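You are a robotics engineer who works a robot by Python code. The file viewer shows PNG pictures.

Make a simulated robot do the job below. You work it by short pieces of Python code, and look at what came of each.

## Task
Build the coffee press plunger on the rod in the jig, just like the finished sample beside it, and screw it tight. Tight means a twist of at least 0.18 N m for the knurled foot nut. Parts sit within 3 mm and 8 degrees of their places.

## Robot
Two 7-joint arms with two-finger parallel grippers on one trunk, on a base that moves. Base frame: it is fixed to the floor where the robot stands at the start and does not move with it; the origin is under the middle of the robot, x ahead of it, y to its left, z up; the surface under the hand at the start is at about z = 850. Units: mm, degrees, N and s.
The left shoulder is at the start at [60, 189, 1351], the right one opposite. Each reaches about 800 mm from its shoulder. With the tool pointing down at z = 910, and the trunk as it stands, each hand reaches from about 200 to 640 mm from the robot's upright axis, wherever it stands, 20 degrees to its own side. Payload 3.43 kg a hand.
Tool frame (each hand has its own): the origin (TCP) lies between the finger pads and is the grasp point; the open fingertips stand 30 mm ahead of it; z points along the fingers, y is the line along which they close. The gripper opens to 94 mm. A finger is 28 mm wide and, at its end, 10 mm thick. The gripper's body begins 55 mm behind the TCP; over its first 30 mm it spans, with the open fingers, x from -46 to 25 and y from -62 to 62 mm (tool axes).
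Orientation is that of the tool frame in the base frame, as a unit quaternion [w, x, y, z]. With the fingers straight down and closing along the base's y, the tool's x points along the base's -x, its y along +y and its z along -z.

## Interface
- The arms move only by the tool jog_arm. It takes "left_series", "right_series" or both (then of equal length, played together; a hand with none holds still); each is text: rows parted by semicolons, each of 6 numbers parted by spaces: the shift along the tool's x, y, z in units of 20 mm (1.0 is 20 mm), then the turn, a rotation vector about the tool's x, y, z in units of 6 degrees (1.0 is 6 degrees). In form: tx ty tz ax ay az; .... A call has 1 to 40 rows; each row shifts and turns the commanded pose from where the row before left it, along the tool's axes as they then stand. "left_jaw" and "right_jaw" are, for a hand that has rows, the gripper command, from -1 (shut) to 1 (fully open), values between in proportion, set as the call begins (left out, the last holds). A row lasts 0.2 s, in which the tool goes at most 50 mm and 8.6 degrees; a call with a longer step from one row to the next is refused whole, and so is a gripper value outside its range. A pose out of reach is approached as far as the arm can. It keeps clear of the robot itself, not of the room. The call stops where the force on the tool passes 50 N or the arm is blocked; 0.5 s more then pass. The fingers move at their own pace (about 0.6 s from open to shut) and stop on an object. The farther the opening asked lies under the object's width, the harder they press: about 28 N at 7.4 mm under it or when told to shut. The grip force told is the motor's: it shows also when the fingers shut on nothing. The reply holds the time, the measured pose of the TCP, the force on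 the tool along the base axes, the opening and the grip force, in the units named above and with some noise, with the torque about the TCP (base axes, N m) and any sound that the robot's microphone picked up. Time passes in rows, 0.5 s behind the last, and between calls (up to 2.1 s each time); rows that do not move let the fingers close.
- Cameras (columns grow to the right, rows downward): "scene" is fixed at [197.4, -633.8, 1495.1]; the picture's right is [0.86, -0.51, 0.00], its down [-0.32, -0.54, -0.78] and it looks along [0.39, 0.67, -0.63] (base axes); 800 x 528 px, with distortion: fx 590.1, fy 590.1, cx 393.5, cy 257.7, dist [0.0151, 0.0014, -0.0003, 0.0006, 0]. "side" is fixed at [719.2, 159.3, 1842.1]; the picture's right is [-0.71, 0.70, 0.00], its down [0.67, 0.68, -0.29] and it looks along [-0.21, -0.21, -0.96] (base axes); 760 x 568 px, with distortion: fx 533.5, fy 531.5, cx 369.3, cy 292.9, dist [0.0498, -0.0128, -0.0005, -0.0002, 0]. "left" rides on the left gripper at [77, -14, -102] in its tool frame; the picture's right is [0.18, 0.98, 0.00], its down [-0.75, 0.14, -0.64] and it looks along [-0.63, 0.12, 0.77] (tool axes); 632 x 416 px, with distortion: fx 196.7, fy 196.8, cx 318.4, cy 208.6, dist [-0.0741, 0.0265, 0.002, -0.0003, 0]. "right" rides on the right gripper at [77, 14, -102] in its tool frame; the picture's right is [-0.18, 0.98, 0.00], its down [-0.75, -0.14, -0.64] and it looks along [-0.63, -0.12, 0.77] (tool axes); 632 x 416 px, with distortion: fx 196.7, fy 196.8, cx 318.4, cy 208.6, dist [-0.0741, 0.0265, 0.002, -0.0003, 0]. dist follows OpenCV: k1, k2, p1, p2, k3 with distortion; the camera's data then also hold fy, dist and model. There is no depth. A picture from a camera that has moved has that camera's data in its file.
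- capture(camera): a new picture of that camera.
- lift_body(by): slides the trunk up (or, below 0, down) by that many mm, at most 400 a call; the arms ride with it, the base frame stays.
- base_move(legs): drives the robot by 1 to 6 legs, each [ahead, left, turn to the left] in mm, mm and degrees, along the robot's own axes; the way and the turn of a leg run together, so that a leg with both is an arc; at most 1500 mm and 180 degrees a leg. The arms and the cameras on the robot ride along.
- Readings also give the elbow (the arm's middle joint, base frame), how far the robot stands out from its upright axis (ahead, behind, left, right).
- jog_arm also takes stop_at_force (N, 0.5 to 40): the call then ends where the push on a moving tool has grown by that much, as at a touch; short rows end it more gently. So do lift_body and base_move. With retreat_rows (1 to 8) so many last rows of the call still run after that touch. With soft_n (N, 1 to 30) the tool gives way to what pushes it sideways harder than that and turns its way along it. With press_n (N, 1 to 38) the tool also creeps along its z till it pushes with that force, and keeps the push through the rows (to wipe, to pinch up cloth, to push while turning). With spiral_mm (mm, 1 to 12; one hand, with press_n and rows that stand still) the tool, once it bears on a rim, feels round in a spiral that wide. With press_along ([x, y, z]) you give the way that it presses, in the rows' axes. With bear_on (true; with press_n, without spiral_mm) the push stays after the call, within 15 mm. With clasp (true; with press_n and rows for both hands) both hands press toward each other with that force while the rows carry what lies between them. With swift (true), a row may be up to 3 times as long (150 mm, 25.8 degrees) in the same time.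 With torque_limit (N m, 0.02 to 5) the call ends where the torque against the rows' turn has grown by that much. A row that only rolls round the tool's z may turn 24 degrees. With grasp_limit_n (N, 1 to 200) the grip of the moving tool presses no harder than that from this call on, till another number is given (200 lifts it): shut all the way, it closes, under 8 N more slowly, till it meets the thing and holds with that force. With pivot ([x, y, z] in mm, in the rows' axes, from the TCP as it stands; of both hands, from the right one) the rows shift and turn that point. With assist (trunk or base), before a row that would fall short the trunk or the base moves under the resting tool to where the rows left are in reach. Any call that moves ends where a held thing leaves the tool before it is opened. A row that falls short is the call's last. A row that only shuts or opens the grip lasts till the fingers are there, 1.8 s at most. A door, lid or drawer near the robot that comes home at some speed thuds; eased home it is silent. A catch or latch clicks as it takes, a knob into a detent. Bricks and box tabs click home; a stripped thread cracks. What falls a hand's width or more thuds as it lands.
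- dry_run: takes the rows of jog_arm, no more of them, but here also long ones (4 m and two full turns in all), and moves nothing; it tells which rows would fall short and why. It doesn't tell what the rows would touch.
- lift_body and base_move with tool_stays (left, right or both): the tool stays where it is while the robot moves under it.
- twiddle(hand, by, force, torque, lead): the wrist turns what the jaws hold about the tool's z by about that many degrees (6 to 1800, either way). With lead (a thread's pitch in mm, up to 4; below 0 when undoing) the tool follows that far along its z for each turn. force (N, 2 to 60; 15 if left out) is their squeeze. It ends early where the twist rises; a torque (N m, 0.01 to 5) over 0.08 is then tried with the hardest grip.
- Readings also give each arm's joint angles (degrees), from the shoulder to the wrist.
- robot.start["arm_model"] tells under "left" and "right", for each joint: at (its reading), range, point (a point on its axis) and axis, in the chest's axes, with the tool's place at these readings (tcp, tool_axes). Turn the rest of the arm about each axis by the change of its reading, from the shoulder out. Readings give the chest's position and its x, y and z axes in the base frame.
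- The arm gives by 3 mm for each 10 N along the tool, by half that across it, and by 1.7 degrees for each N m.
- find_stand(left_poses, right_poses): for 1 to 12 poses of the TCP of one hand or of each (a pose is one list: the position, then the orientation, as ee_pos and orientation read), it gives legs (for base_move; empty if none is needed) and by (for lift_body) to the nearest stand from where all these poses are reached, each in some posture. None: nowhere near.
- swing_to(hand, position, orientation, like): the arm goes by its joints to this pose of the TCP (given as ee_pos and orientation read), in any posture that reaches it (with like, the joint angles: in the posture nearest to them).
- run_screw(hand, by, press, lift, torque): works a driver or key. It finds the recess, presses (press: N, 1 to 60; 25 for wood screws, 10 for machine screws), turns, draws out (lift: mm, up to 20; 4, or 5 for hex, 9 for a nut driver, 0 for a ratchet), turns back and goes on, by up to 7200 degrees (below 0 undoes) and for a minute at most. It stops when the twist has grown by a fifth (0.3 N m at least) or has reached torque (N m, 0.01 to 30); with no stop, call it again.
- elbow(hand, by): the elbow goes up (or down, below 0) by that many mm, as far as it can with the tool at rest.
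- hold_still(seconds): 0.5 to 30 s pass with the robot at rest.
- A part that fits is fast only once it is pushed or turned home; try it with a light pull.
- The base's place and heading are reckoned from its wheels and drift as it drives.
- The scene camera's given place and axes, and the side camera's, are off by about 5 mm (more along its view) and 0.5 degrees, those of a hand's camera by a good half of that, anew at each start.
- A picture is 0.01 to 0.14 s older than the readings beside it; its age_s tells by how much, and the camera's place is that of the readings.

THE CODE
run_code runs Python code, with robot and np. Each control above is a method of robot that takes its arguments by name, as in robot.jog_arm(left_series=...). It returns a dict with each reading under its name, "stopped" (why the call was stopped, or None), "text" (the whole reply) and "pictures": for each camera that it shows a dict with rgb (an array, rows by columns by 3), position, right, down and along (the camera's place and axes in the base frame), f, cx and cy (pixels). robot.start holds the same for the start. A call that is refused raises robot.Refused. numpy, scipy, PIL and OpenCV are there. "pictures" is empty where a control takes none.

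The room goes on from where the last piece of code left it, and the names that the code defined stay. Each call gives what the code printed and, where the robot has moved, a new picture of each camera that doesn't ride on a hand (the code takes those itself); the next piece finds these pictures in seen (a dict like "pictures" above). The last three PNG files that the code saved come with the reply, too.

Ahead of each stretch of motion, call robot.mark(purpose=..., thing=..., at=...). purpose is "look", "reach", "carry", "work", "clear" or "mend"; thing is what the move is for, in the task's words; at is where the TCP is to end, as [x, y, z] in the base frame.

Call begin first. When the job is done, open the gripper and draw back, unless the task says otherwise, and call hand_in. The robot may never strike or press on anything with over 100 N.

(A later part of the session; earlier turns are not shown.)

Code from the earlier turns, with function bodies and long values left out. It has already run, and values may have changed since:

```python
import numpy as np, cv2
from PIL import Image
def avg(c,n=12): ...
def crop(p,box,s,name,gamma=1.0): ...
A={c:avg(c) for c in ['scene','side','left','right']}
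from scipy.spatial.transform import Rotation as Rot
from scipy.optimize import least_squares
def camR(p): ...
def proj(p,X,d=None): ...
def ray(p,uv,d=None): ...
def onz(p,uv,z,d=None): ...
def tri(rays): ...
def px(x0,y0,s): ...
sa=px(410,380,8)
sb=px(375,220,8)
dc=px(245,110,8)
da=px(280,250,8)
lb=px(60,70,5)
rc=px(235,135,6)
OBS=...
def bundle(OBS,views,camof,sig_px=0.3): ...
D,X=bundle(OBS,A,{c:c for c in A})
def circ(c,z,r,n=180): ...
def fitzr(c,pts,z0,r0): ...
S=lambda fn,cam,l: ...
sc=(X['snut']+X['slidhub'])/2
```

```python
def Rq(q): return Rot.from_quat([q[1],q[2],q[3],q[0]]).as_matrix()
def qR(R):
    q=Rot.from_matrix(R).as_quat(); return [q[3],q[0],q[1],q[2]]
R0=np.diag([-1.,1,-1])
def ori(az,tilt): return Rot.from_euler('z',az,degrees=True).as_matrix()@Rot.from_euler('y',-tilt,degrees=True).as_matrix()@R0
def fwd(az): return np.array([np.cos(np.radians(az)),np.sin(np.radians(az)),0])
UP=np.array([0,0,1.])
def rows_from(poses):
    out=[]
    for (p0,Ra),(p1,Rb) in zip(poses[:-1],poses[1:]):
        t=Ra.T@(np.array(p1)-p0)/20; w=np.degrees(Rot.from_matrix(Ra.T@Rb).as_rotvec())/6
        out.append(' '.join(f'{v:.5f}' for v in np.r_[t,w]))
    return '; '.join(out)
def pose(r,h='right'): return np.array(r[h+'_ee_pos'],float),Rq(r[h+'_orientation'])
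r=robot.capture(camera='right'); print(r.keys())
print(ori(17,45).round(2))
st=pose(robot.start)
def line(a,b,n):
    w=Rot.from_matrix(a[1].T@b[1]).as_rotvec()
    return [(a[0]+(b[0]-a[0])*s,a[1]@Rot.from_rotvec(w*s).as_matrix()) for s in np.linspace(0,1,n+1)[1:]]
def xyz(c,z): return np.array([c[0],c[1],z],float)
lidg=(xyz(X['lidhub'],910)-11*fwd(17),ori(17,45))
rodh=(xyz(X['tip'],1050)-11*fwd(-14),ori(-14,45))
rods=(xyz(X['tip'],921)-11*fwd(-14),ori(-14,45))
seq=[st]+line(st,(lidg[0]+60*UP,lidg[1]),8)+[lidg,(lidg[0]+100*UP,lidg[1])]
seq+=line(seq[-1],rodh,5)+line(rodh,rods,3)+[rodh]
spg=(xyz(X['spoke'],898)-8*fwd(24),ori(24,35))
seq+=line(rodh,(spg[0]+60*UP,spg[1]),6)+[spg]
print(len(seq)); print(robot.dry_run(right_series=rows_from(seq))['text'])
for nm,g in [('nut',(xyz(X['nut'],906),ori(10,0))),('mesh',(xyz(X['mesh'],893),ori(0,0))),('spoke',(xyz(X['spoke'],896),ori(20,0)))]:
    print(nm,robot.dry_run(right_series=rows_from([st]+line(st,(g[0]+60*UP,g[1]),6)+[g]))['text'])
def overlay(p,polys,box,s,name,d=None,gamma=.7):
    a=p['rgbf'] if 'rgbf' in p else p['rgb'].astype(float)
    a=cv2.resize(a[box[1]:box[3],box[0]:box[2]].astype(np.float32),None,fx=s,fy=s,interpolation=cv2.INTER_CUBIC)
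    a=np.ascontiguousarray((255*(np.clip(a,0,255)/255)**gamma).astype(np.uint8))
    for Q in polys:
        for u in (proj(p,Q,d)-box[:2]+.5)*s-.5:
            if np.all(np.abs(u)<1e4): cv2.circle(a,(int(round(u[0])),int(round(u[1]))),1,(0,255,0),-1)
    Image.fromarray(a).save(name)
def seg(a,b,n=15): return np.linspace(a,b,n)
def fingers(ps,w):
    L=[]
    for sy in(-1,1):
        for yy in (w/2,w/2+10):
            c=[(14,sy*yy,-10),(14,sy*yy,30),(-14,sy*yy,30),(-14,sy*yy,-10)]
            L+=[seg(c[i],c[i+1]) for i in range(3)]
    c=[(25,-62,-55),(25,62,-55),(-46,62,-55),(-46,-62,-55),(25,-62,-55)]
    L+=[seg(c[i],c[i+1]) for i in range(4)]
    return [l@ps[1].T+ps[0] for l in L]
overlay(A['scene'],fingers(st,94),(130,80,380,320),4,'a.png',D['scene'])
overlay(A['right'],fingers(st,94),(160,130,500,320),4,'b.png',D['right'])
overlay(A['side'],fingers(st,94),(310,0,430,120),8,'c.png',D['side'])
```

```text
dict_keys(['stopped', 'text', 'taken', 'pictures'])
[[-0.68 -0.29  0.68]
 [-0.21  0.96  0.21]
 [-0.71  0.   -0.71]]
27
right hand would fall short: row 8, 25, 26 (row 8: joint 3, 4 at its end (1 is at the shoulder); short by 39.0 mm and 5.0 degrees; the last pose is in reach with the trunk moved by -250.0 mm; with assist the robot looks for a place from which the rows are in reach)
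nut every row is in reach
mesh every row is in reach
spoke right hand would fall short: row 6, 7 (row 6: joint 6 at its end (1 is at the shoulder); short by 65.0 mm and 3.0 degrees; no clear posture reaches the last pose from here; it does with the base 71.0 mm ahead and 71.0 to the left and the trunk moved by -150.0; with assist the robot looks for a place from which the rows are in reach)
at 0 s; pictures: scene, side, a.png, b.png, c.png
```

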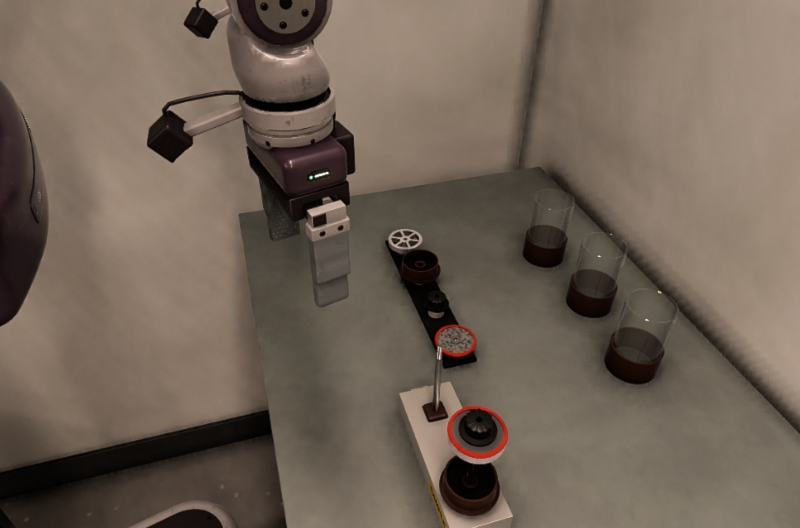

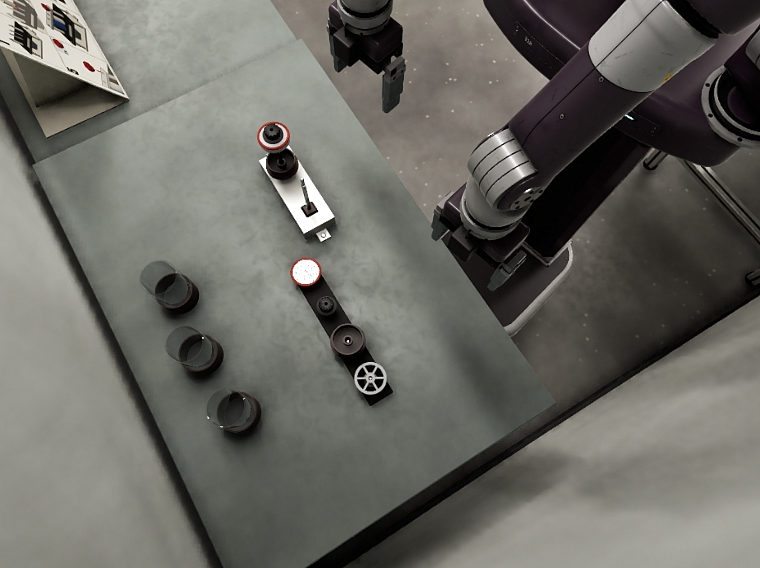

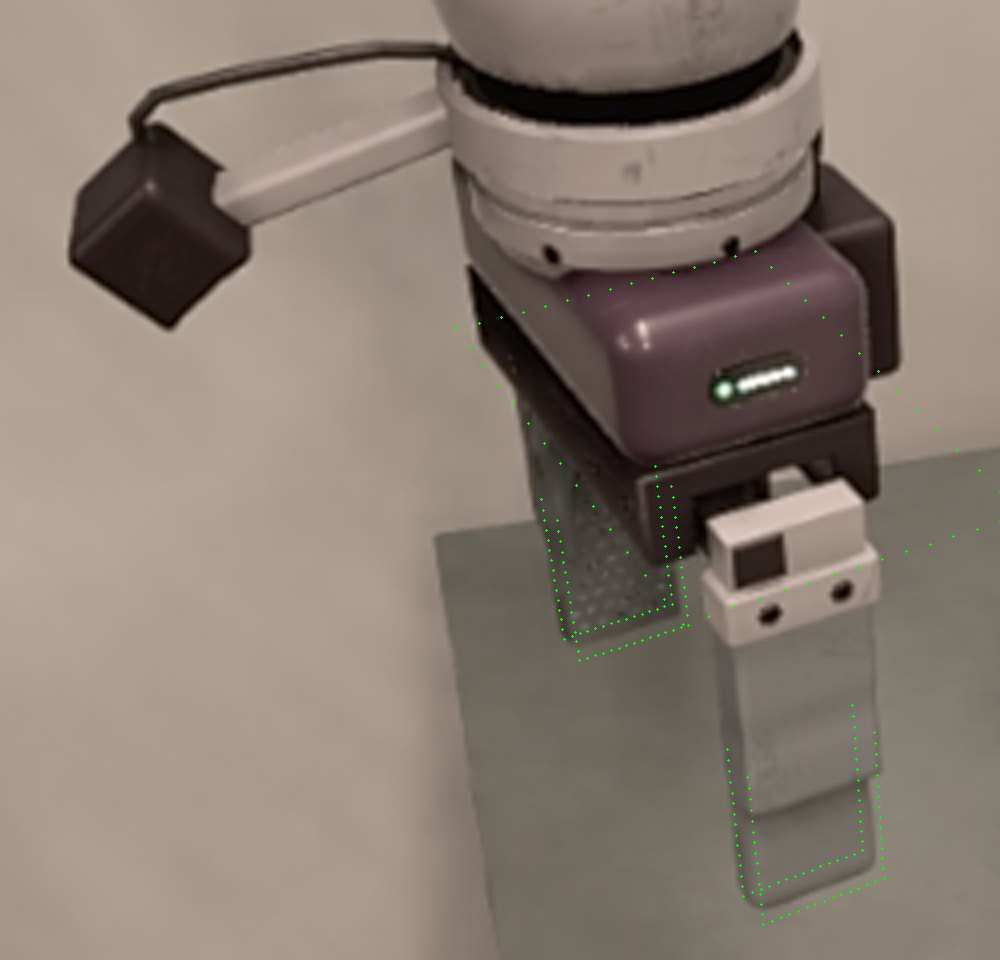

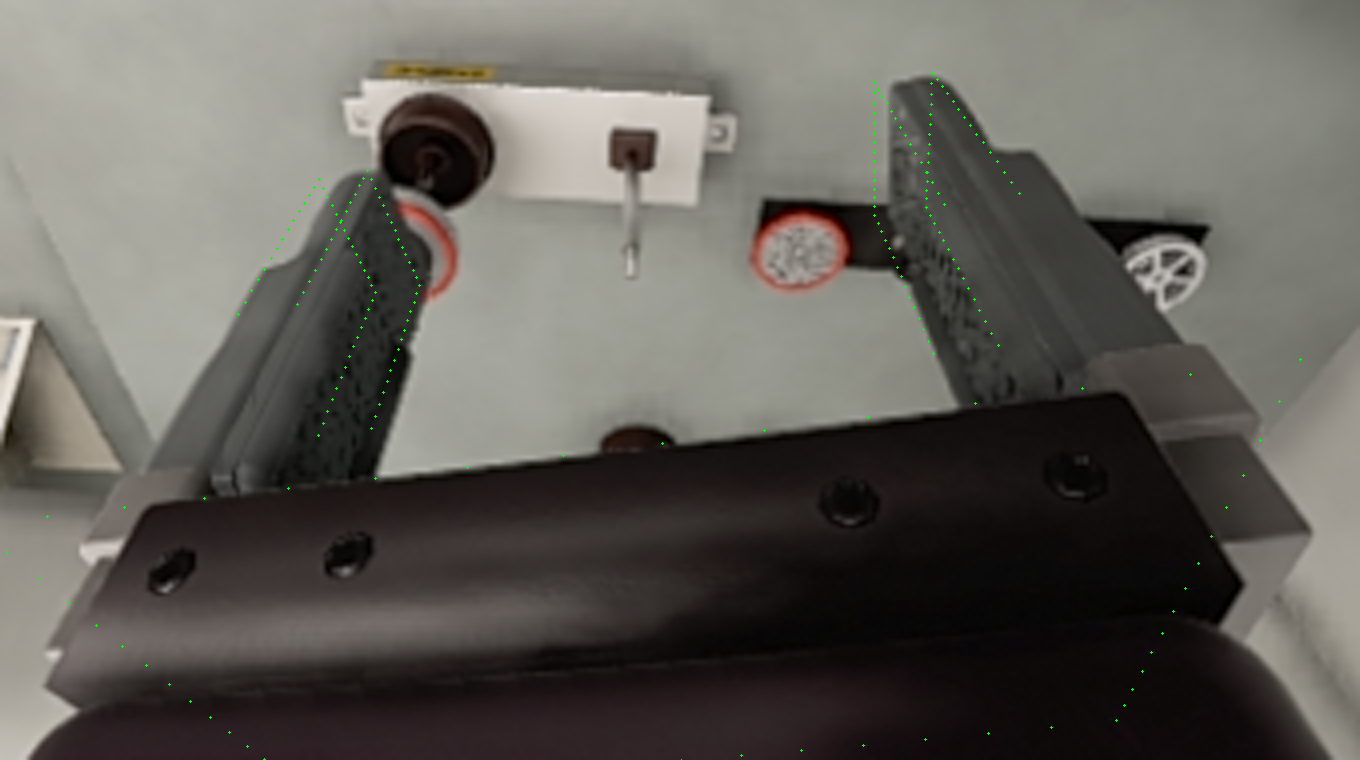

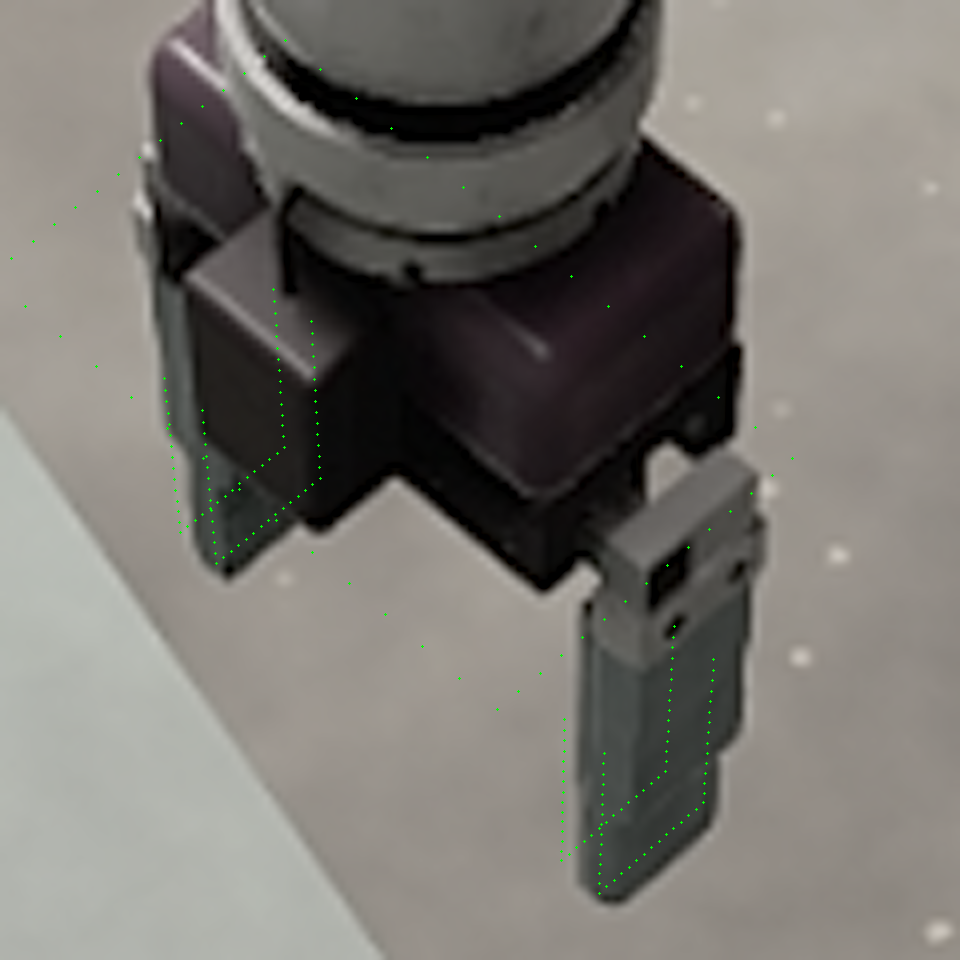

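```python
stL=pose(robot.start,'left')
parkL=(np.array([340,250,1182.]),R0)
seqL=[stL]+line(stL,parkL,6); seqL+= [parkL]*(len(seq)-len(seqL))
o=robot.dry_run(right_series=rows_from(seq),left_series=rows_from(seqL)); print(o)
for t in (30,35,40,45):
    g=(xyz(X['lidhub'],910)-11*fwd(17),ori(17,t))
    s=[st]+line(st,(g[0]+60*UP,g[1]),16); s+=line(s[-1],g,4)
    print(t,robot.dry_run(right_series=rows_from(s))['text'])
for t in (15,20,25,30,35):
    g=(xyz(X['spoke'],895)-5*fwd(24),ori(24,t))
    s=[st]+line(st,(g[0]+60*UP,g[1]),16); s+=line(s[-1],g,4)
    sl=[stL]+line(stL,parkL,8); sl+=[parkL]*(len(s)-len(sl))
    print('spoke',t,robot.dry_run(right_series=rows_from(s),left_series=rows_from(sl))['text'])
```

```text
{'stopped': None, 'text': 'right hand would fall short: row 8 (row 8: joint 3, 4 at its end (1 is at the shoulder); short by 39.0 mm and 5.0 degrees; the last pose is in reach with the trunk moved by -250.0 mm; with assist the robot looks for a place from which the rows are in reach)', 'right hand would fall short': 'row 8 (row 8: joint 3, 4 at its end (1 is at the shoulder); short by 39.0 mm and 5.0 degrees; the last pose is in reach with the trunk moved by -250.0 mm; with assist the robot looks for a place from which the rows are in reach)', 'pictures': {}}
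30 every row is in reach
35 every row is in reach
40 every row is in reach
45 right hand would fall short: row 15 (row 15: joint 4 at its end (1 is at the shoulder); short by 9.0 mm and 1.0 degrees; another posture of the arm reaches the last pose; with assist the robot looks for a place from which the rows are in reach)
spoke 15 right hand would fall short: row 18, 19, 20 (row 18: the arm is stretched; short by 9.0 mm and 0.0 degrees; the last pose is in reach with the trunk moved by -150.0 mm; with assist the robot looks for a place from which the rows are in reach)
spoke 20 right hand would fall short: row 20 (row 20: the arm is stretched; short by 13.0 mm and 0.0 degrees; the last pose is in reach with the trunk moved by -150.0 mm; with assist the robot looks for a place from which the rows are in reach)
spoke 25 every row is in reach
spoke 30 every row is in reach
spoke 35 every row is in reach
at 0 s; pictures: scene, side
```

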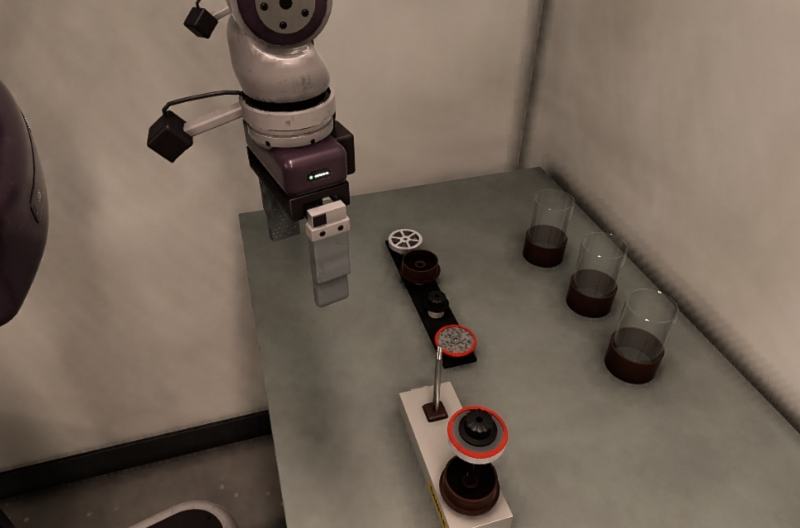

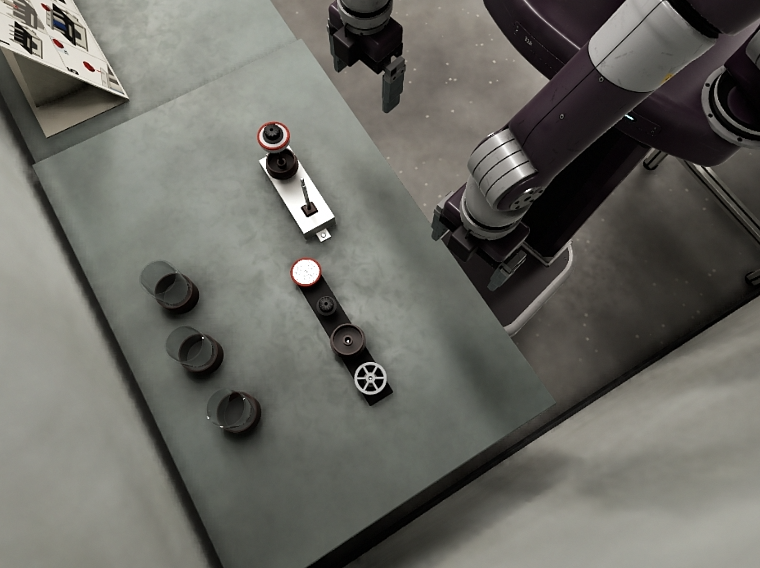

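```python
SH=np.array([60.9,-188.3])
def azof(p): return np.degrees(np.arctan2(p[1]-SH[1],p[0]-SH[0]))
def PT(p,tilt,roll=0): 
    p=np.array(p,float); return p,ori(azof(p),tilt)@Rot.from_euler('z',roll,degrees=True).as_matrix()
def over(c,z,off): return xyz(c,z)-off*fwd(azof(c))
def rounded(W,rad=40):
    W=[np.array(w,float) for w in W]; out=[W[0]]
    for a,b,c in zip(W[:-2],W[1:-1],W[2:]):
        la=np.linalg.norm(b-a); lc=np.linalg.norm(c-b)
        p=b+(a-b)*min(rad,la*.5)/la; q=b+(c-b)*min(rad,lc*.5)/lc
        out+=[(1-t)**2*p+2*t*(1-t)*b+t*t*q for t in np.linspace(0,1,12)]
    out.append(W[-1]); return np.array(out)
def ease(n):
    t=(np.arange(n)+.5)/n; v=np.minimum(1,np.minimum(t,1-t)/.28+.12); return np.r_[0,np.cumsum(v)]/v.sum()
def path(start,vias,goal,step=32,rad=40,n=None,plane=True):
    Q=rounded([start[0]]+list(vias)+[goal[0]],rad); L=np.r_[0,np.cumsum(np.linalg.norm(np.diff(Q,axis=0),axis=1))]
    Z=(lambda p:Rot.from_euler('z',azof(p),degrees=True).as_matrix()) if plane else (lambda p:np.eye(3))
    Ra=Z(start[0]).T@start[1]; Rb=Z(goal[0]).T@goal[1]; w=Rot.from_matrix(Ra.T@Rb).as_rotvec()
    ang=np.degrees(np.linalg.norm(Rot.from_matrix(start[1].T@goal[1]).as_rotvec()))
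    if n is None: n=int(np.ceil(max(L[-1]/step,ang/6.5,1)*1.3))
    out=[]
    for s in ease(n):
        p=np.array([np.interp(s*L[-1],L,Q[:,k]) for k in range(3)])
        out.append((p,Z(p)@Ra@Rot.from_rotvec(w*s).as_matrix()))
    return out
def jaw(w): return float(np.clip(w/94*2-1,-1,1))
lidh=PT(over(X['lidhub'],955,8),35)
s=path(st,[],lidh,step=40); print(len(s))
parkL=(np.array([410,190,1174.4]),R0)
sl=path(stL,[],parkL,n=len(s)-1,plane=False)
more=[PT(over(X['lidhub'],911,8),35),PT(over(X['lidhub'],1000,8),35)]
more+=path(more[-1],[],PT(over(X['tip'],1050,8),35),n=3)[1:]
more+=path(more[-1],[],PT(over(X['tip'],921,8),35),n=3)[1:]+[PT(over(X['tip'],1050,40),35)]
more+=path(more[-1],[],PT(over(X['spoke'],945,8),28),n=6)[1:]+[PT(over(X['spoke'],894,8),28),PT(over(X['spoke'],970,8),28)]
more+=path(more[-1],[],PT(over(X['tip'],1040,8),28),n=5)[1:]
print(len(s+more),robot.dry_run(right_series=rows_from(s+more),left_series=rows_from(sl+[parkL]*len(more)))['text'])
bx=tri([ray(A['scene'],px(130,80,4)(900,368),D['scene']),ray(A['side'],px(310,0,8)(320,533),D['side'])]); print('box corner in tool',st[1].T@(bx-st[0]))
```

```text
15
37 every row is in reach
box corner in tool [-47.69305715  10.38356881 -51.29832353]
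at 0 s; pictures: scene, side
```

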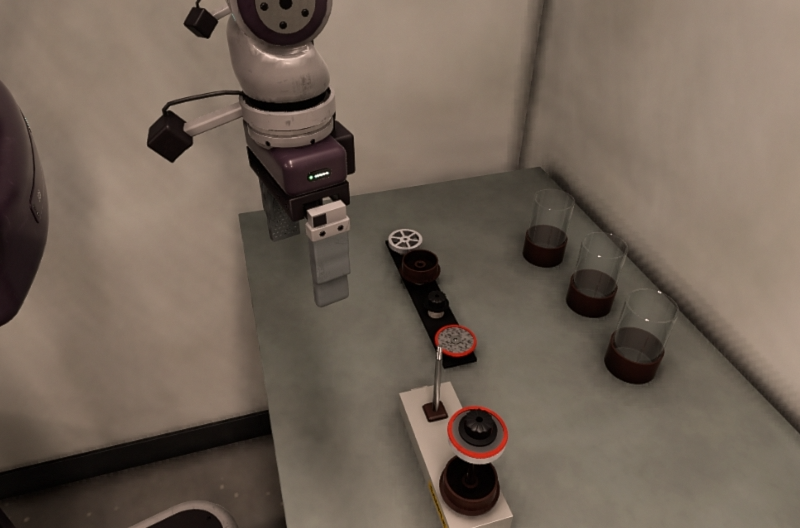

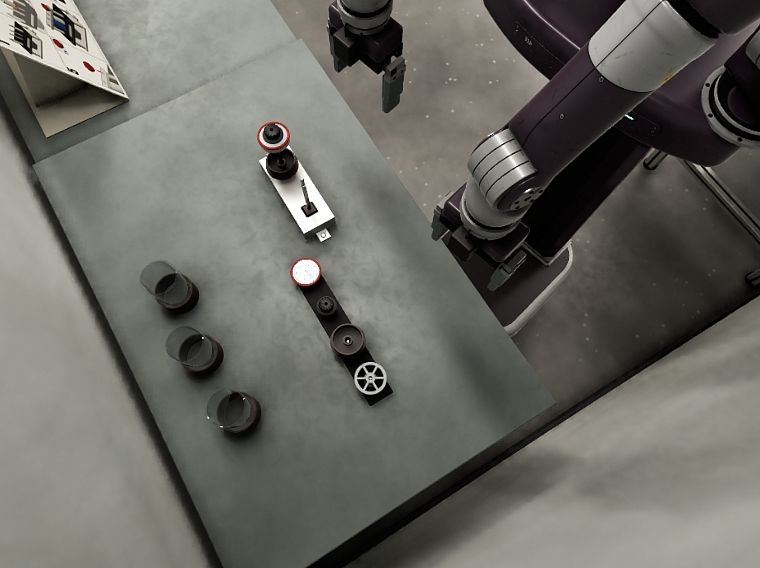

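```python
TL=42
lidh=PT(over(X['lidhub'],952,10.5),TL)
s=path(st,[],lidh,step=38)
sl=path(stL,[],parkL,n=len(s)-1,plane=False)
more=[PT(over(X['lidhub'],911,10.5),TL),PT(over(X['lidhub'],1000,10.5),TL)]
more+=path(more[-1],[],PT(over(X['tip'],1050,10.5),TL),n=6)[1:]
more+=path(more[-1],[],PT(over(X['tip'],921,10.5),TL),n=6)[1:]
t=robot.dry_run(right_series=rows_from(s+more),left_series=rows_from(sl+[parkL]*len(more)))['text']; print(t)
def show(r,goal=None):
    print({k:r[k] for k in r if k.startswith('right_') and k!='right_elbow' or k in('stopped','time','sound','chest position','robot x, y, heading')})
    extra=[l for l in r['text'].split('\n') if not l.startswith(('left_','right_','time','trunk t','robot x','stands','chest'))]
    if extra: print(extra)
    if goal is not None:
        p,R=pose(r); print('err',(p-goal[0]).round(2),np.degrees(Rot.from_matrix(R@goal[1].T).as_rotvec()).round(2))
if t.startswith('every'):
    robot.mark(purpose='reach',thing='plunger lid',at=over(X['lidhub'],911,10.5).round(1).tolist())
    r=robot.jog_arm(right_series=rows_from(s),left_series=rows_from(sl),right_jaw=jaw(76))
    CMD=s[-1]; show(r,CMD); print(r['pictures'].keys())
    B1={c:avg(c,8) for c in ['scene','side','right']}; B1['r']=r
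    crop(B1['right'],(0,0,632,416),2,'a.png',.7)
```

```text
every row is in reach
{'stopped': None, 'time': 4.1, 'right_ee_pos': [594.0, -22.0, 952.2], 'right_orientation': [0.353, -0.14, 0.924, 0.05], 'right_force': [0.0, -0.4, 0.5], 'right_moment': [-0.02, -0.02, -0.01], 'right_grip_width': 76.2, 'right_gripper_force': 0.0, 'right_joint angles': [-17.6, 60.2, 78.0, 1.0, 29.0, -1.1, -28.9], 'robot x, y, heading': [-1.6, 0.5, 0.0], 'chest position': [1.5, -0.3, 1349.7]}
["left joints allow a turn about the tool's z of: [170.0, -170.0]", "right joints allow a turn about the tool's z of: [210.0, -200.0]"]
err [-0.21  0.63  0.2 ] [-0.42  0.12 -0.17]
dict_keys([])
at 4 s; pictures: scene, side, a.png
```

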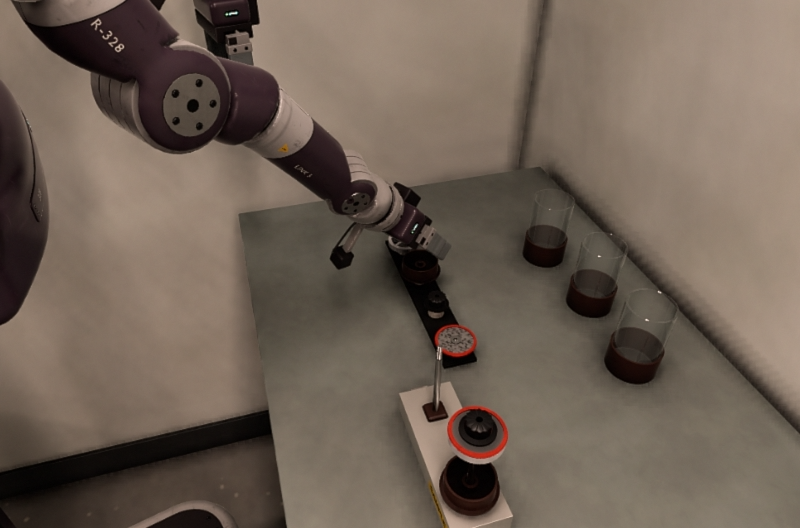

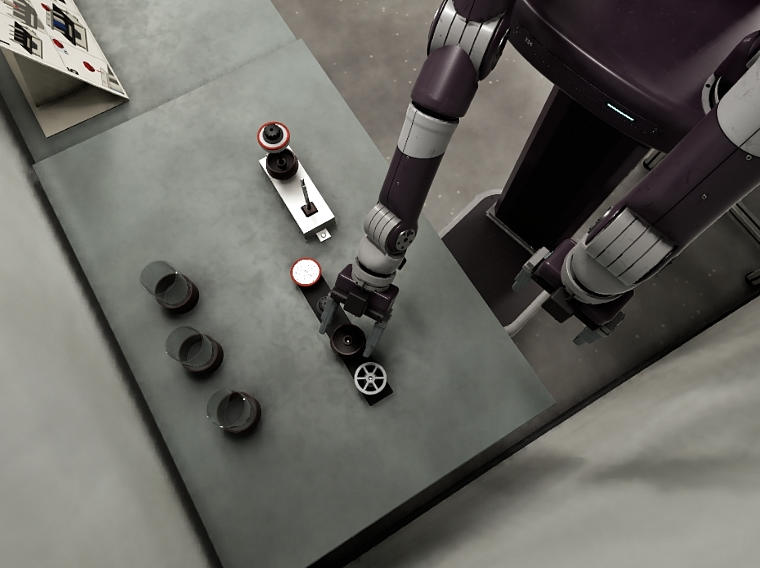

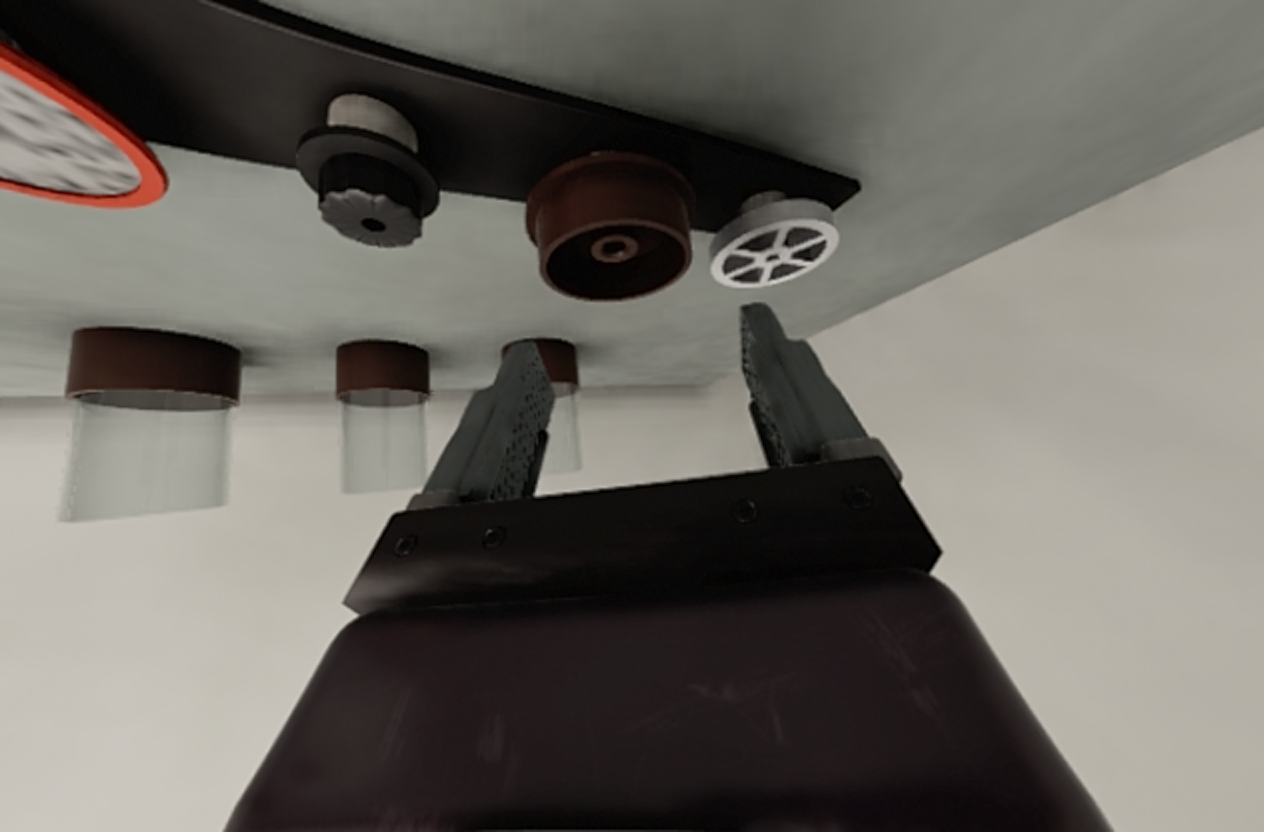

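```python
p1=pose(r)
L=X['lidhub']
overlay(B1['right'],[circ(L,896,29,60),circ(L,876,33,60),circ(X['spoke'],881.7,29.7,40),circ(X['nut'],875,19,40),[X['nut']],[L],[X['spoke']]]+fingers(p1,76.2),(140,35,440,245),5,'a.png',D['right'],.6)
crop(B1['right'],(160,200,490,320),4,'b.png',.45)
overlay(B1['scene'],fingers(p1,76.2),(370,190,470,320),8,'c.png',D['scene'],.6)
```

```text
at 4 s; pictures: a.png, b.png, c.png
```

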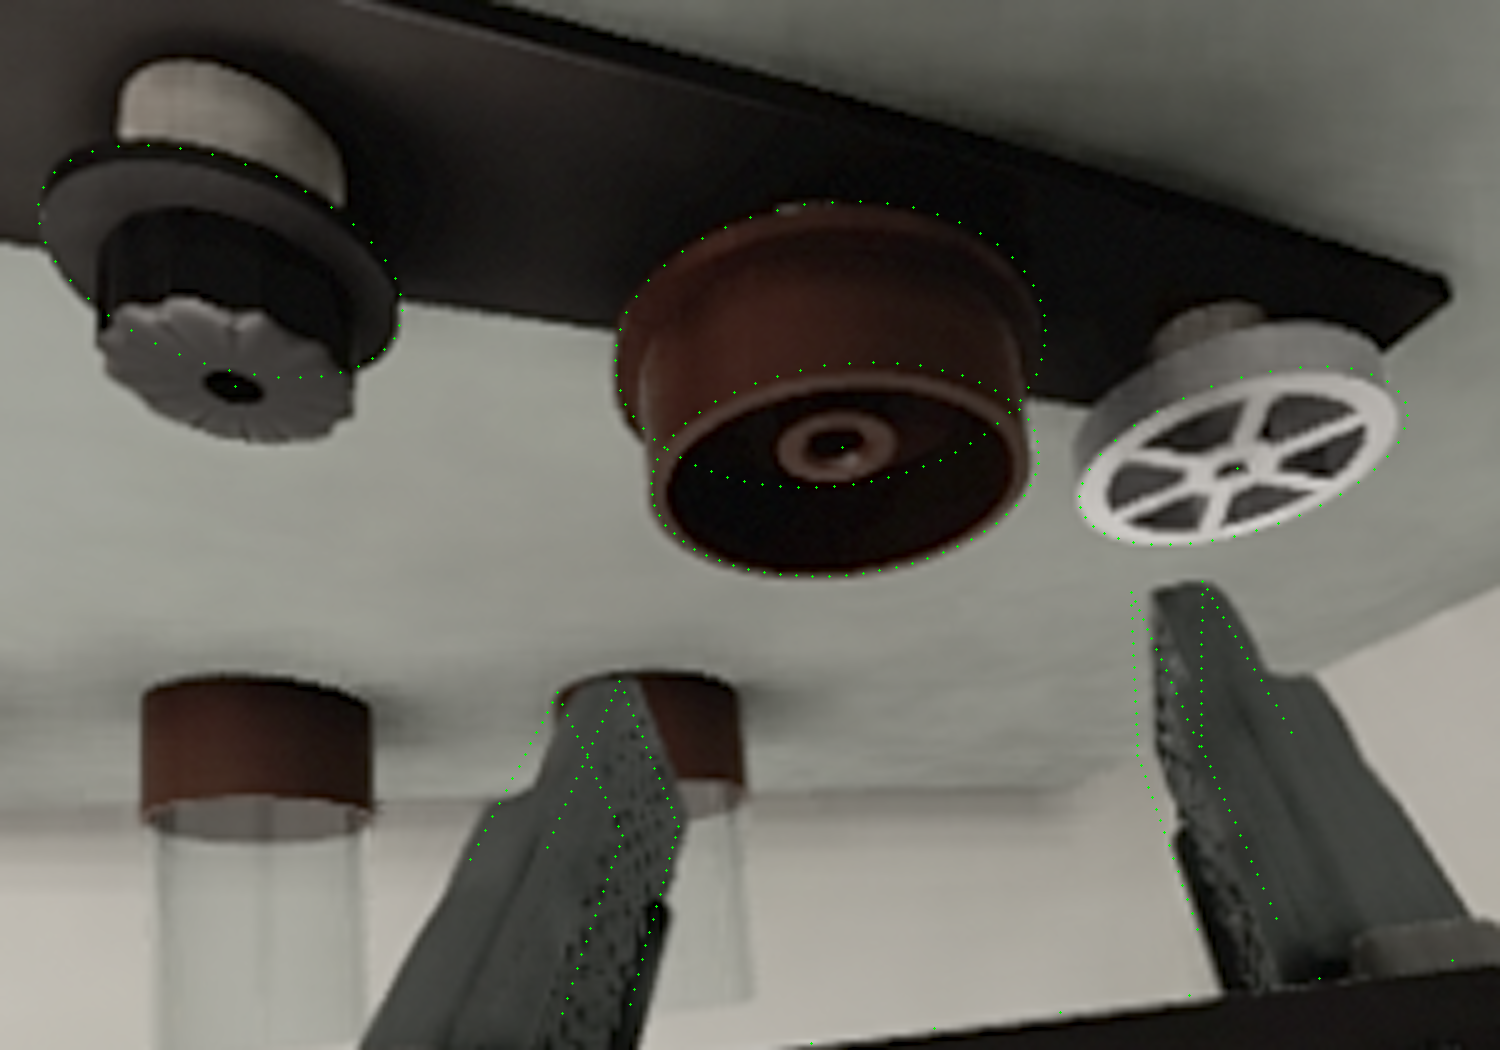

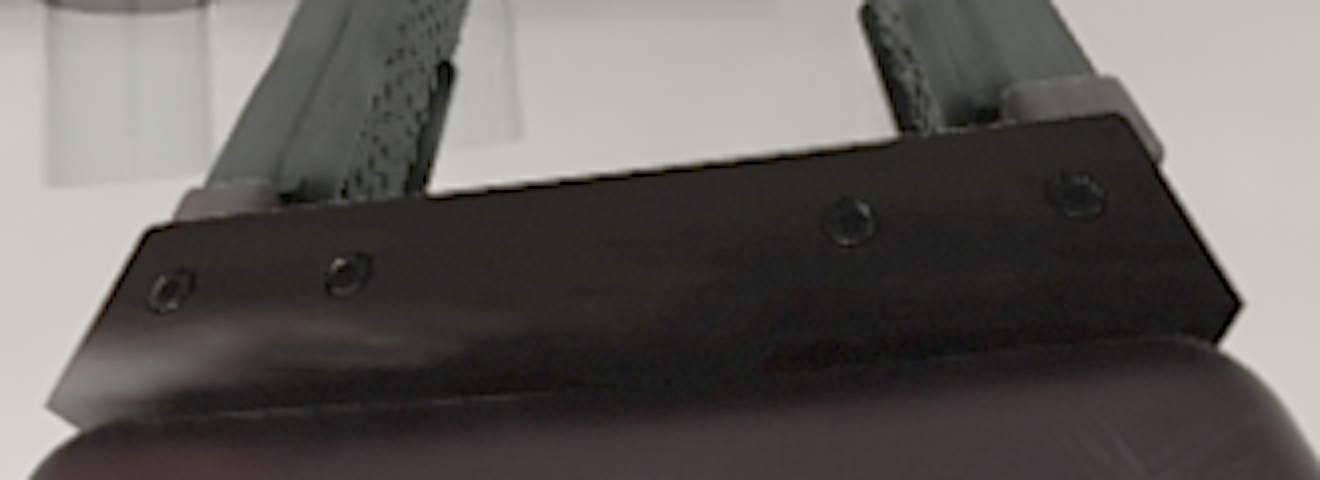

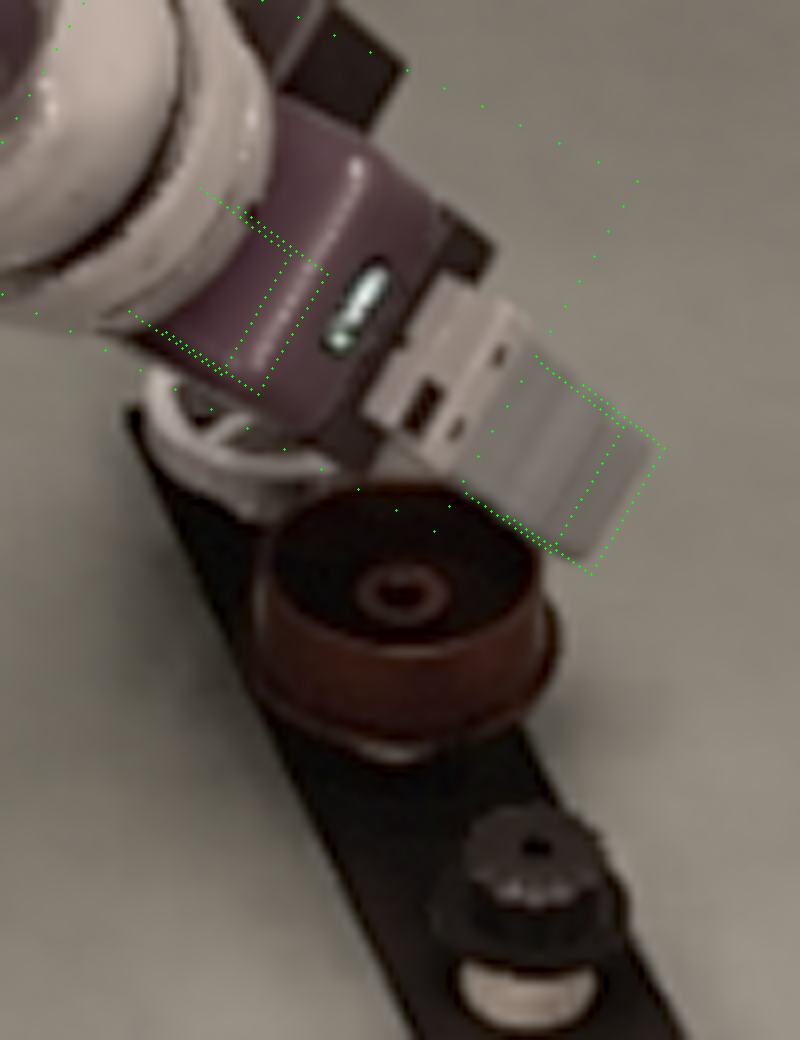

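```python
def toolcam(p,ps):
    q=dict(p); q['position']=ps[1].T@(p['position']-ps[0])
    for k in('right','down','along'): q[k]=ps[1].T@p[k]
    return q
TC=toolcam(A['right'],st); T1=toolcam(B1['right'],p1)
for k in('position','right','down','along'): print(k,TC[k].round(4),T1[k].round(4))
for k in('position','right','down','along'): TC[k]=(TC[k]+T1[k])/2
ra=px(140,35,5); rb=px(160,200,4); r0=px(160,130,4)
# symmetric pairs: (uv at -y, uv at +y, prior xyz, sigma)
PAIRS=[(rb(147,230),rb(1123,113),(23,45,-55),(2,20,1.5)),(rb(47,406),rb(1244,303),(23,45,-70),(2,20,20)),
(rb(171,289),rb(1076,195),(23,40,-60),(2,20,20)),(rb(347,273),rb(850,221),(23,20,-60),(2,20,20)),
(ra(638,680),ra(1152,592),(13.5,38.1,29.5),(1,.7,1)),(ra(686,822),ra(1155,750),(-13,38.1,29.5),(2,.7,2)),
(r0(385,172),r0(891,84),(13.5,46.9,29.5),(1,.7,1))]
V=dict(A); camof={c:c for c in A}
V['r1']=B1['right']; camof['r1']='right'
OBS['nut']['r1']=ra(233,386); OBS['lidhub']['r1']=ra(835,446); OBS['spoke']['r1']=ra(1233,469); OBS['rk1']['r1']=ra(1453,294)
def bundle2(OBS,views,camof,sig_px=0.3,verbose=True):
    names=list(OBS); cams=sorted(set(camof.values())); hv=[v for v in views if camof[v] in('left','right')]
    X0=[tri([ray(views[c],uv) for c,uv in OBS[n].items()]) for n in names]
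    nc=6*len(cams); nh=6*len(hv); npair=3*len(PAIRS)
    def un(x): return ({c:x[6*i:6*i+6] for i,c in enumerate(cams)},{v:x[nc+6*i:nc+6*i+6] for i,v in enumerate(hv)},x[nc+nh:nc+nh+npair].reshape(-1,3), x[nc+nh+npair:].reshape(-1,3))
    def f(x):
        D,H,Pp,X=un(x); r=[]
        for n,Xi in zip(names,X):
            for c,uv in OBS[n].items(): r+=list((proj(views[c],Xi,D[camof[c]]+H.get(c,0))[0]-uv)/sig_px)
        for c in cams:
            s=np.array([3,3,5,.3,.3,.3])*(1 if c in('scene','side') else .6); r+=list(D[c]/s)
        for v in hv: r+=list(H[v]/np.array([.4,.4,.4,.1,.1,.1]))
        for (ua,ub,pr,sg),q in zip(PAIRS,Pp):
            r+=list((proj(TC,[q*[1,-1,1],q],D['right'])-[ua,ub]).ravel()/.5)+list((q-pr)/sg)
        r+=list((Pp[1:4,0]-Pp[0,0])/.7)
        return np.array(r)
    s=least_squares(f,np.r_[np.zeros(nc+nh),np.ravel([p[2] for p in PAIRS]),np.ravel(X0)],loss='soft_l1',f_scale=2)
    D,H,Pp,X=un(s.x); C=np.linalg.inv(s.jac.T@s.jac); sd=np.sqrt(np.diag(C))[nc+nh+npair:].reshape(-1,3)
    if verbose:
        for n,Xi,e in zip(names,X,sd):
            print(n,Xi.round(1),e.round(1),{c:(proj(views[c],Xi,D[camof[c]]+H.get(c,0))[0]-uv).round(1).tolist() for c,uv in OBS[n].items()})
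        for c in cams: print(c,D[c].round(2))
        for v in hv: print(v,H[v].round(2))
        for (ua,ub,pr,sg),q in zip(PAIRS,Pp): print(q.round(1),(proj(TC,[q*[1,-1,1],q],D['right'])-[ua,ub]).ravel().round(1))
    return D,dict(zip(names,X)),H
D,X,H=bundle2(OBS,V,camof)
def fitc(view,d,uvs,c,z0,r0,free=False):
    def f(x):
        cc=x[2:4] if free else c[:2]
        return [np.linalg.norm(onz(view,uv,x[0],d)[:2]-cc)-x[1] for uv in uvs]
    s=least_squares(f,[z0,r0]); return s.x.round(2),np.round(s.fun,1)
d1=D['right']+H['r1']
print('lid top',fitc(V['r1'],d1,[ra(*q) for q in[(820,577),(647,495),(1032,460),(870,368),(700,555),(970,535)]],X['lidhub'],896,29))
print('flange top',fitc(V['r1'],d1,[ra(*q) for q in[(615,375),(850,222),(1044,345),(638,435)]],X['lidhub'],878,33))
print('flange bot',fitc(V['r1'],d1,[ra(*q) for q in[(622,320),(850,203),(1030,280),(700,243)]],X['lidhub'],875,33))
print('spoke top',fitc(V['r1'],d1,[ra(*q) for q in[(1077,497),(1170,546),(1399,415),(1320,369),(1180,404),(1320,500)]],X['spoke'],882,29))
print('spoke bot',fitc(V['r1'],d1,[ra(*q) for q in[(1074,440),(1310,320),(1385,355),(1170,352)]],X['spoke'],872,29))
print('nut fl bot',fitc(V['r1'],d1,[ra(*q) for q in[(140,138),(45,185),(300,185),(398,285)]],X['nut'],874,19))
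print('nut fl top',fitc(V['r1'],d1,[ra(*q) for q in[(140,162),(40,225),(300,207),(398,320),(95,310)]],X['nut'],876,19))
```

```text
position [  77.1022   15.6    -101.046 ] [  77.6139   15.1759 -101.8764]
right [-1.842e-01  9.829e-01 -3.000e-04] [-1.836e-01  9.830e-01 -5.000e-04]
down [-0.752  -0.141  -0.6439] [-0.7547 -0.1413 -0.6408]
along [-0.6329 -0.1184  0.7651] [-0.63   -0.1173  0.7677]
spoke [624.   54.7 881.6] [1.3 0.8 1.1] {'scene': [0.0, 0.1], 'side': [-0.0, -0.1], 'left': [0.1, 0.0], 'right': [0.2, 0.3], 'r1': [-0.0, -0.1]}
lidhub [605.  -23.2 888.8] [1.3 0.6 1. ] {'scene': [-0.0, 0.1], 'side': [-0.1, 0.0], 'left': [-0.2, -0.1], 'r1': [0.1, 0.0]}
nut [ 586.  -100.6  890.2] [1.2 0.6 1. ] {'scene': [-0.1, -0.0], 'side': [-0.0, 0.1], 'r1': [-0.0, 0.0]}
mesh [ 566.8 -178.5  874.9] [1.3 0.6 1.3] {'scene': [-0.1, 0.2], 'side': [0.2, -0.1], 'left': [-0.0, 0.4], 'right': [0.1, 0.2]}
tip [ 472.4 -269.1  997.4] [1.1 0.7 1.2] {'scene': [0.0, 0.0], 'side': [0.0, 0.2], 'left': [-0.1, 0.0], 'right': [0.1, -0.1]}
rodbase [ 472.7 -269.2  884. ] [1.2 0.7 1.4] {'scene': [0.2, -0.0], 'side': [-0.0, -0.0], 'left': [-0.0, -0.2], 'right': [0.2, -0.1]}
snut [ 447.  -375.8 1009.1] [1.3 0.9 1.5] {'scene': [-0.0, 0.0], 'side': [-0.0, 0.0]}
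slidhub [ 446.5 -376.4  900.1] [1.3 0.9 1.7] {'scene': [0.2, -0.1], 'side': [0.0, -0.1], 'right': [0.1, -0.3]}
j1 [ 516.4 -238.3  878.8] [1.3 0.7 1.4] {'scene': [-0.1, -0.1], 'side': [-0.3, -0.2], 'left': [0.4, -0.2], 'right': [-0.2, 0.2]}
j2 [ 448.3 -221.8  878. ] [1.2 0.7 1.4] {'scene': [-0.2, 0.1], 'side': [-0.1, -0.0], 'left': [-0.1, 0.5], 'right': [-0.1, -0.2]}
j3 [ 471.1 -423.3  878.3] [1.5 1.1 2. ] {'scene': [0.0, -0.0], 'side': [0.0, -0.0]}
bolt [ 484.9 -219.1  852.7] [1.3 0.8 1.7] {'side': [0.1, 0.1], 'left': [0.0, -0.2], 'right': [-0.1, 0.3]}
rk1 [609.8  99.2 853. ] [1.3 0.9 1.2] {'scene': [0.0, -0.3], 'side': [0.1, 0.0], 'left': [-0.1, -0.1], 'right': [-0.1, -0.1], 'r1': [-0.0, -0.0]}
left [-2.06  0.25 -2.3   0.01 -0.13 -0.06]
right [-1.18 -0.13  0.51 -0.15 -0.3  -0.14]
scene [ 2.3   1.01 -1.67 -0.15 -0.14 -0.11]
side [-1.71 -0.41  0.13  0.29 -0.33  0.07]
left [-0.09  0.01 -0.04  0.   -0.04 -0.02]
right [ 0.12  0.01 -0.03 -0.04  0.06  0.08]
r1 [ 0.04 -0.07 -0.03  0.02 -0.   -0.02]
[ 23.5  46.  -55.1] [-0.2 -0.2 -0.1  0.1]
[ 23.2  46.3 -72.9] [-0.1  0.3 -0.1 -0.2]
[ 23.9  38.9 -62.9] [ 0.2  0.3  0.1 -0.3]
[ 24.1  21.3 -63. ] [ 0.3  0.1  0.2 -0.1]
[13.2 38.2 29.7] [-0.5 -0.  -0.4  0.1]
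[-12.7  38.2  28. ] [ 0.3 -0.2  0.3  0.1]
[13.4 47.1 29.6] [-0.3 -0.3 -0.2  0.3]
lid top (array([896.36,  28.69]), array([ 0.2,  0.1,  0.4, -0.2,  0.1, -0.6]))
flange top (array([878.5 ,  32.64]), array([-0.4, -0.1,  0.8, -0.3]))
flange bot (array([877.  ,  33.48]), array([-0.8,  0.5,  0.7, -0.5]))
spoke top (array([881.85,  28.98]), array([ 0.5,  1. ,  0. ,  0.5, -0.8, -1.3]))
spoke bot (array([872.58,  29.11]), array([-0.1,  0.1,  0. , -0.1]))
nut fl bot (array([873.94,  18.94]), array([ 0.2, -0.2, -0.2,  0.2]))
nut fl top (array([876.46,  18.57]), array([ 0.1,  0.2, -0.3,  0.3, -0.2]))
at 4 s; pictures: none, as the robot has not moved
```

```python
def avg(c,n=10,pr=False):
    L=[robot.capture(camera=c)['pictures'][c] for i in range(n)]
    q=dict(L[-1]); q['rgbf']=np.mean([p['rgb'].astype(float) for p in L],0); q['rgb']=q['rgbf'].round().astype(np.uint8)
    for k in('position','right','down','along'):
        q[k]=np.mean([p[k] for p in L],0)
        if pr: print(k,q[k].round(4),np.std([p[k] for p in L],0).round(4))
    return q
q=avg('right',12,True)
print(B1['right']['position'],p1[0], r['right_orientation'])
print(robot.start['pictures'].keys())
print(toolcam(avg('left',4,True),pose(r,'left'))['position'],toolcam(A['left'],stL)['position'])
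```

```text
position [469.3 -44.3 976.4] [0. 0. 0.]
right [-0.1585  0.9805  0.1163] [0. 0. 0.]
down [ 0.1698 -0.089   0.9815] [0. 0. 0.]
along [ 0.9727  0.1753 -0.1523] [0. 0. 0.]
[469.3 -44.3 976.4] [594.  -22.  952.2] [0.353, -0.14, 0.924, 0.05]
dict_keys(['scene', 'right', 'left', 'side'])
position [ 334.7  172.8 1273.9] [0. 0. 0.]
right [-1.842e-01  9.829e-01  1.000e-04] [0. 0. 0.]
down [0.7546 0.1414 0.6407] [0. 0. 0.]
along [ 0.6297  0.1181 -0.7678] [0. 0. 0.]
[  76.4  -14.7 -100. ] [  76.398047    -15.3        -101.05299805]
at 4 s; pictures: none, as the robot has not moved
```

```python
def go(s,check=True,**kw):
    global CMD,r
    rows=rows_from(s)
    if check:
        t=robot.dry_run(right_series=rows)['text']
        if not t.startswith('every'): print('NOT RUN',t); raise RuntimeError(t)
    r=robot.jog_arm(right_series=rows,**kw); CMD=s[-1]; show(r,CMD); return r
def snap():
    B={c:avg(c,8) for c in ['scene','side','right']}; B['r']=r; B['cmd']=CMD; return B
g=PT(over(X['lidhub'],912.5,11)+[0,-.4,0],TL)
robot.mark(purpose='reach',thing='plunger lid',at=g[0].round(1).tolist())
go(path(CMD,[g[0]+18*UP],g,n=5))
B2=snap(); L=X['lidhub']
overlay(B2['right'],[circ(L,896.3,28.7,60),circ(L,878.5,32.7,60),[L]]+fingers(pose(r),76.2),(215,90,425,250),6,'a.png',D['right'],.6)
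```

```text
{'stopped': None, 'time': 5.5, 'right_ee_pos': [594.9, -25.0, 912.0], 'right_orientation': [0.353, -0.137, 0.924, 0.049], 'right_force': [-0.4, -0.4, 0.1], 'right_moment': [0.01, 0.01, -0.02], 'right_grip_width': 76.2, 'right_gripper_force': 0.1, 'right_joint angles': [-17.0, 71.1, 68.2, 2.9, 4.3, -4.0, -4.4], 'robot x, y, heading': [-1.6, 0.5, 0.0], 'chest position': [3.2, 0.6, 1349.5]}
["right joints allow a turn about the tool's z of: [190.0, -180.0]"]
err [ 0.42  1.83 -0.5 ] [-0.41  0.12 -0.11]
at 5 s; pictures: scene, side, a.png
```

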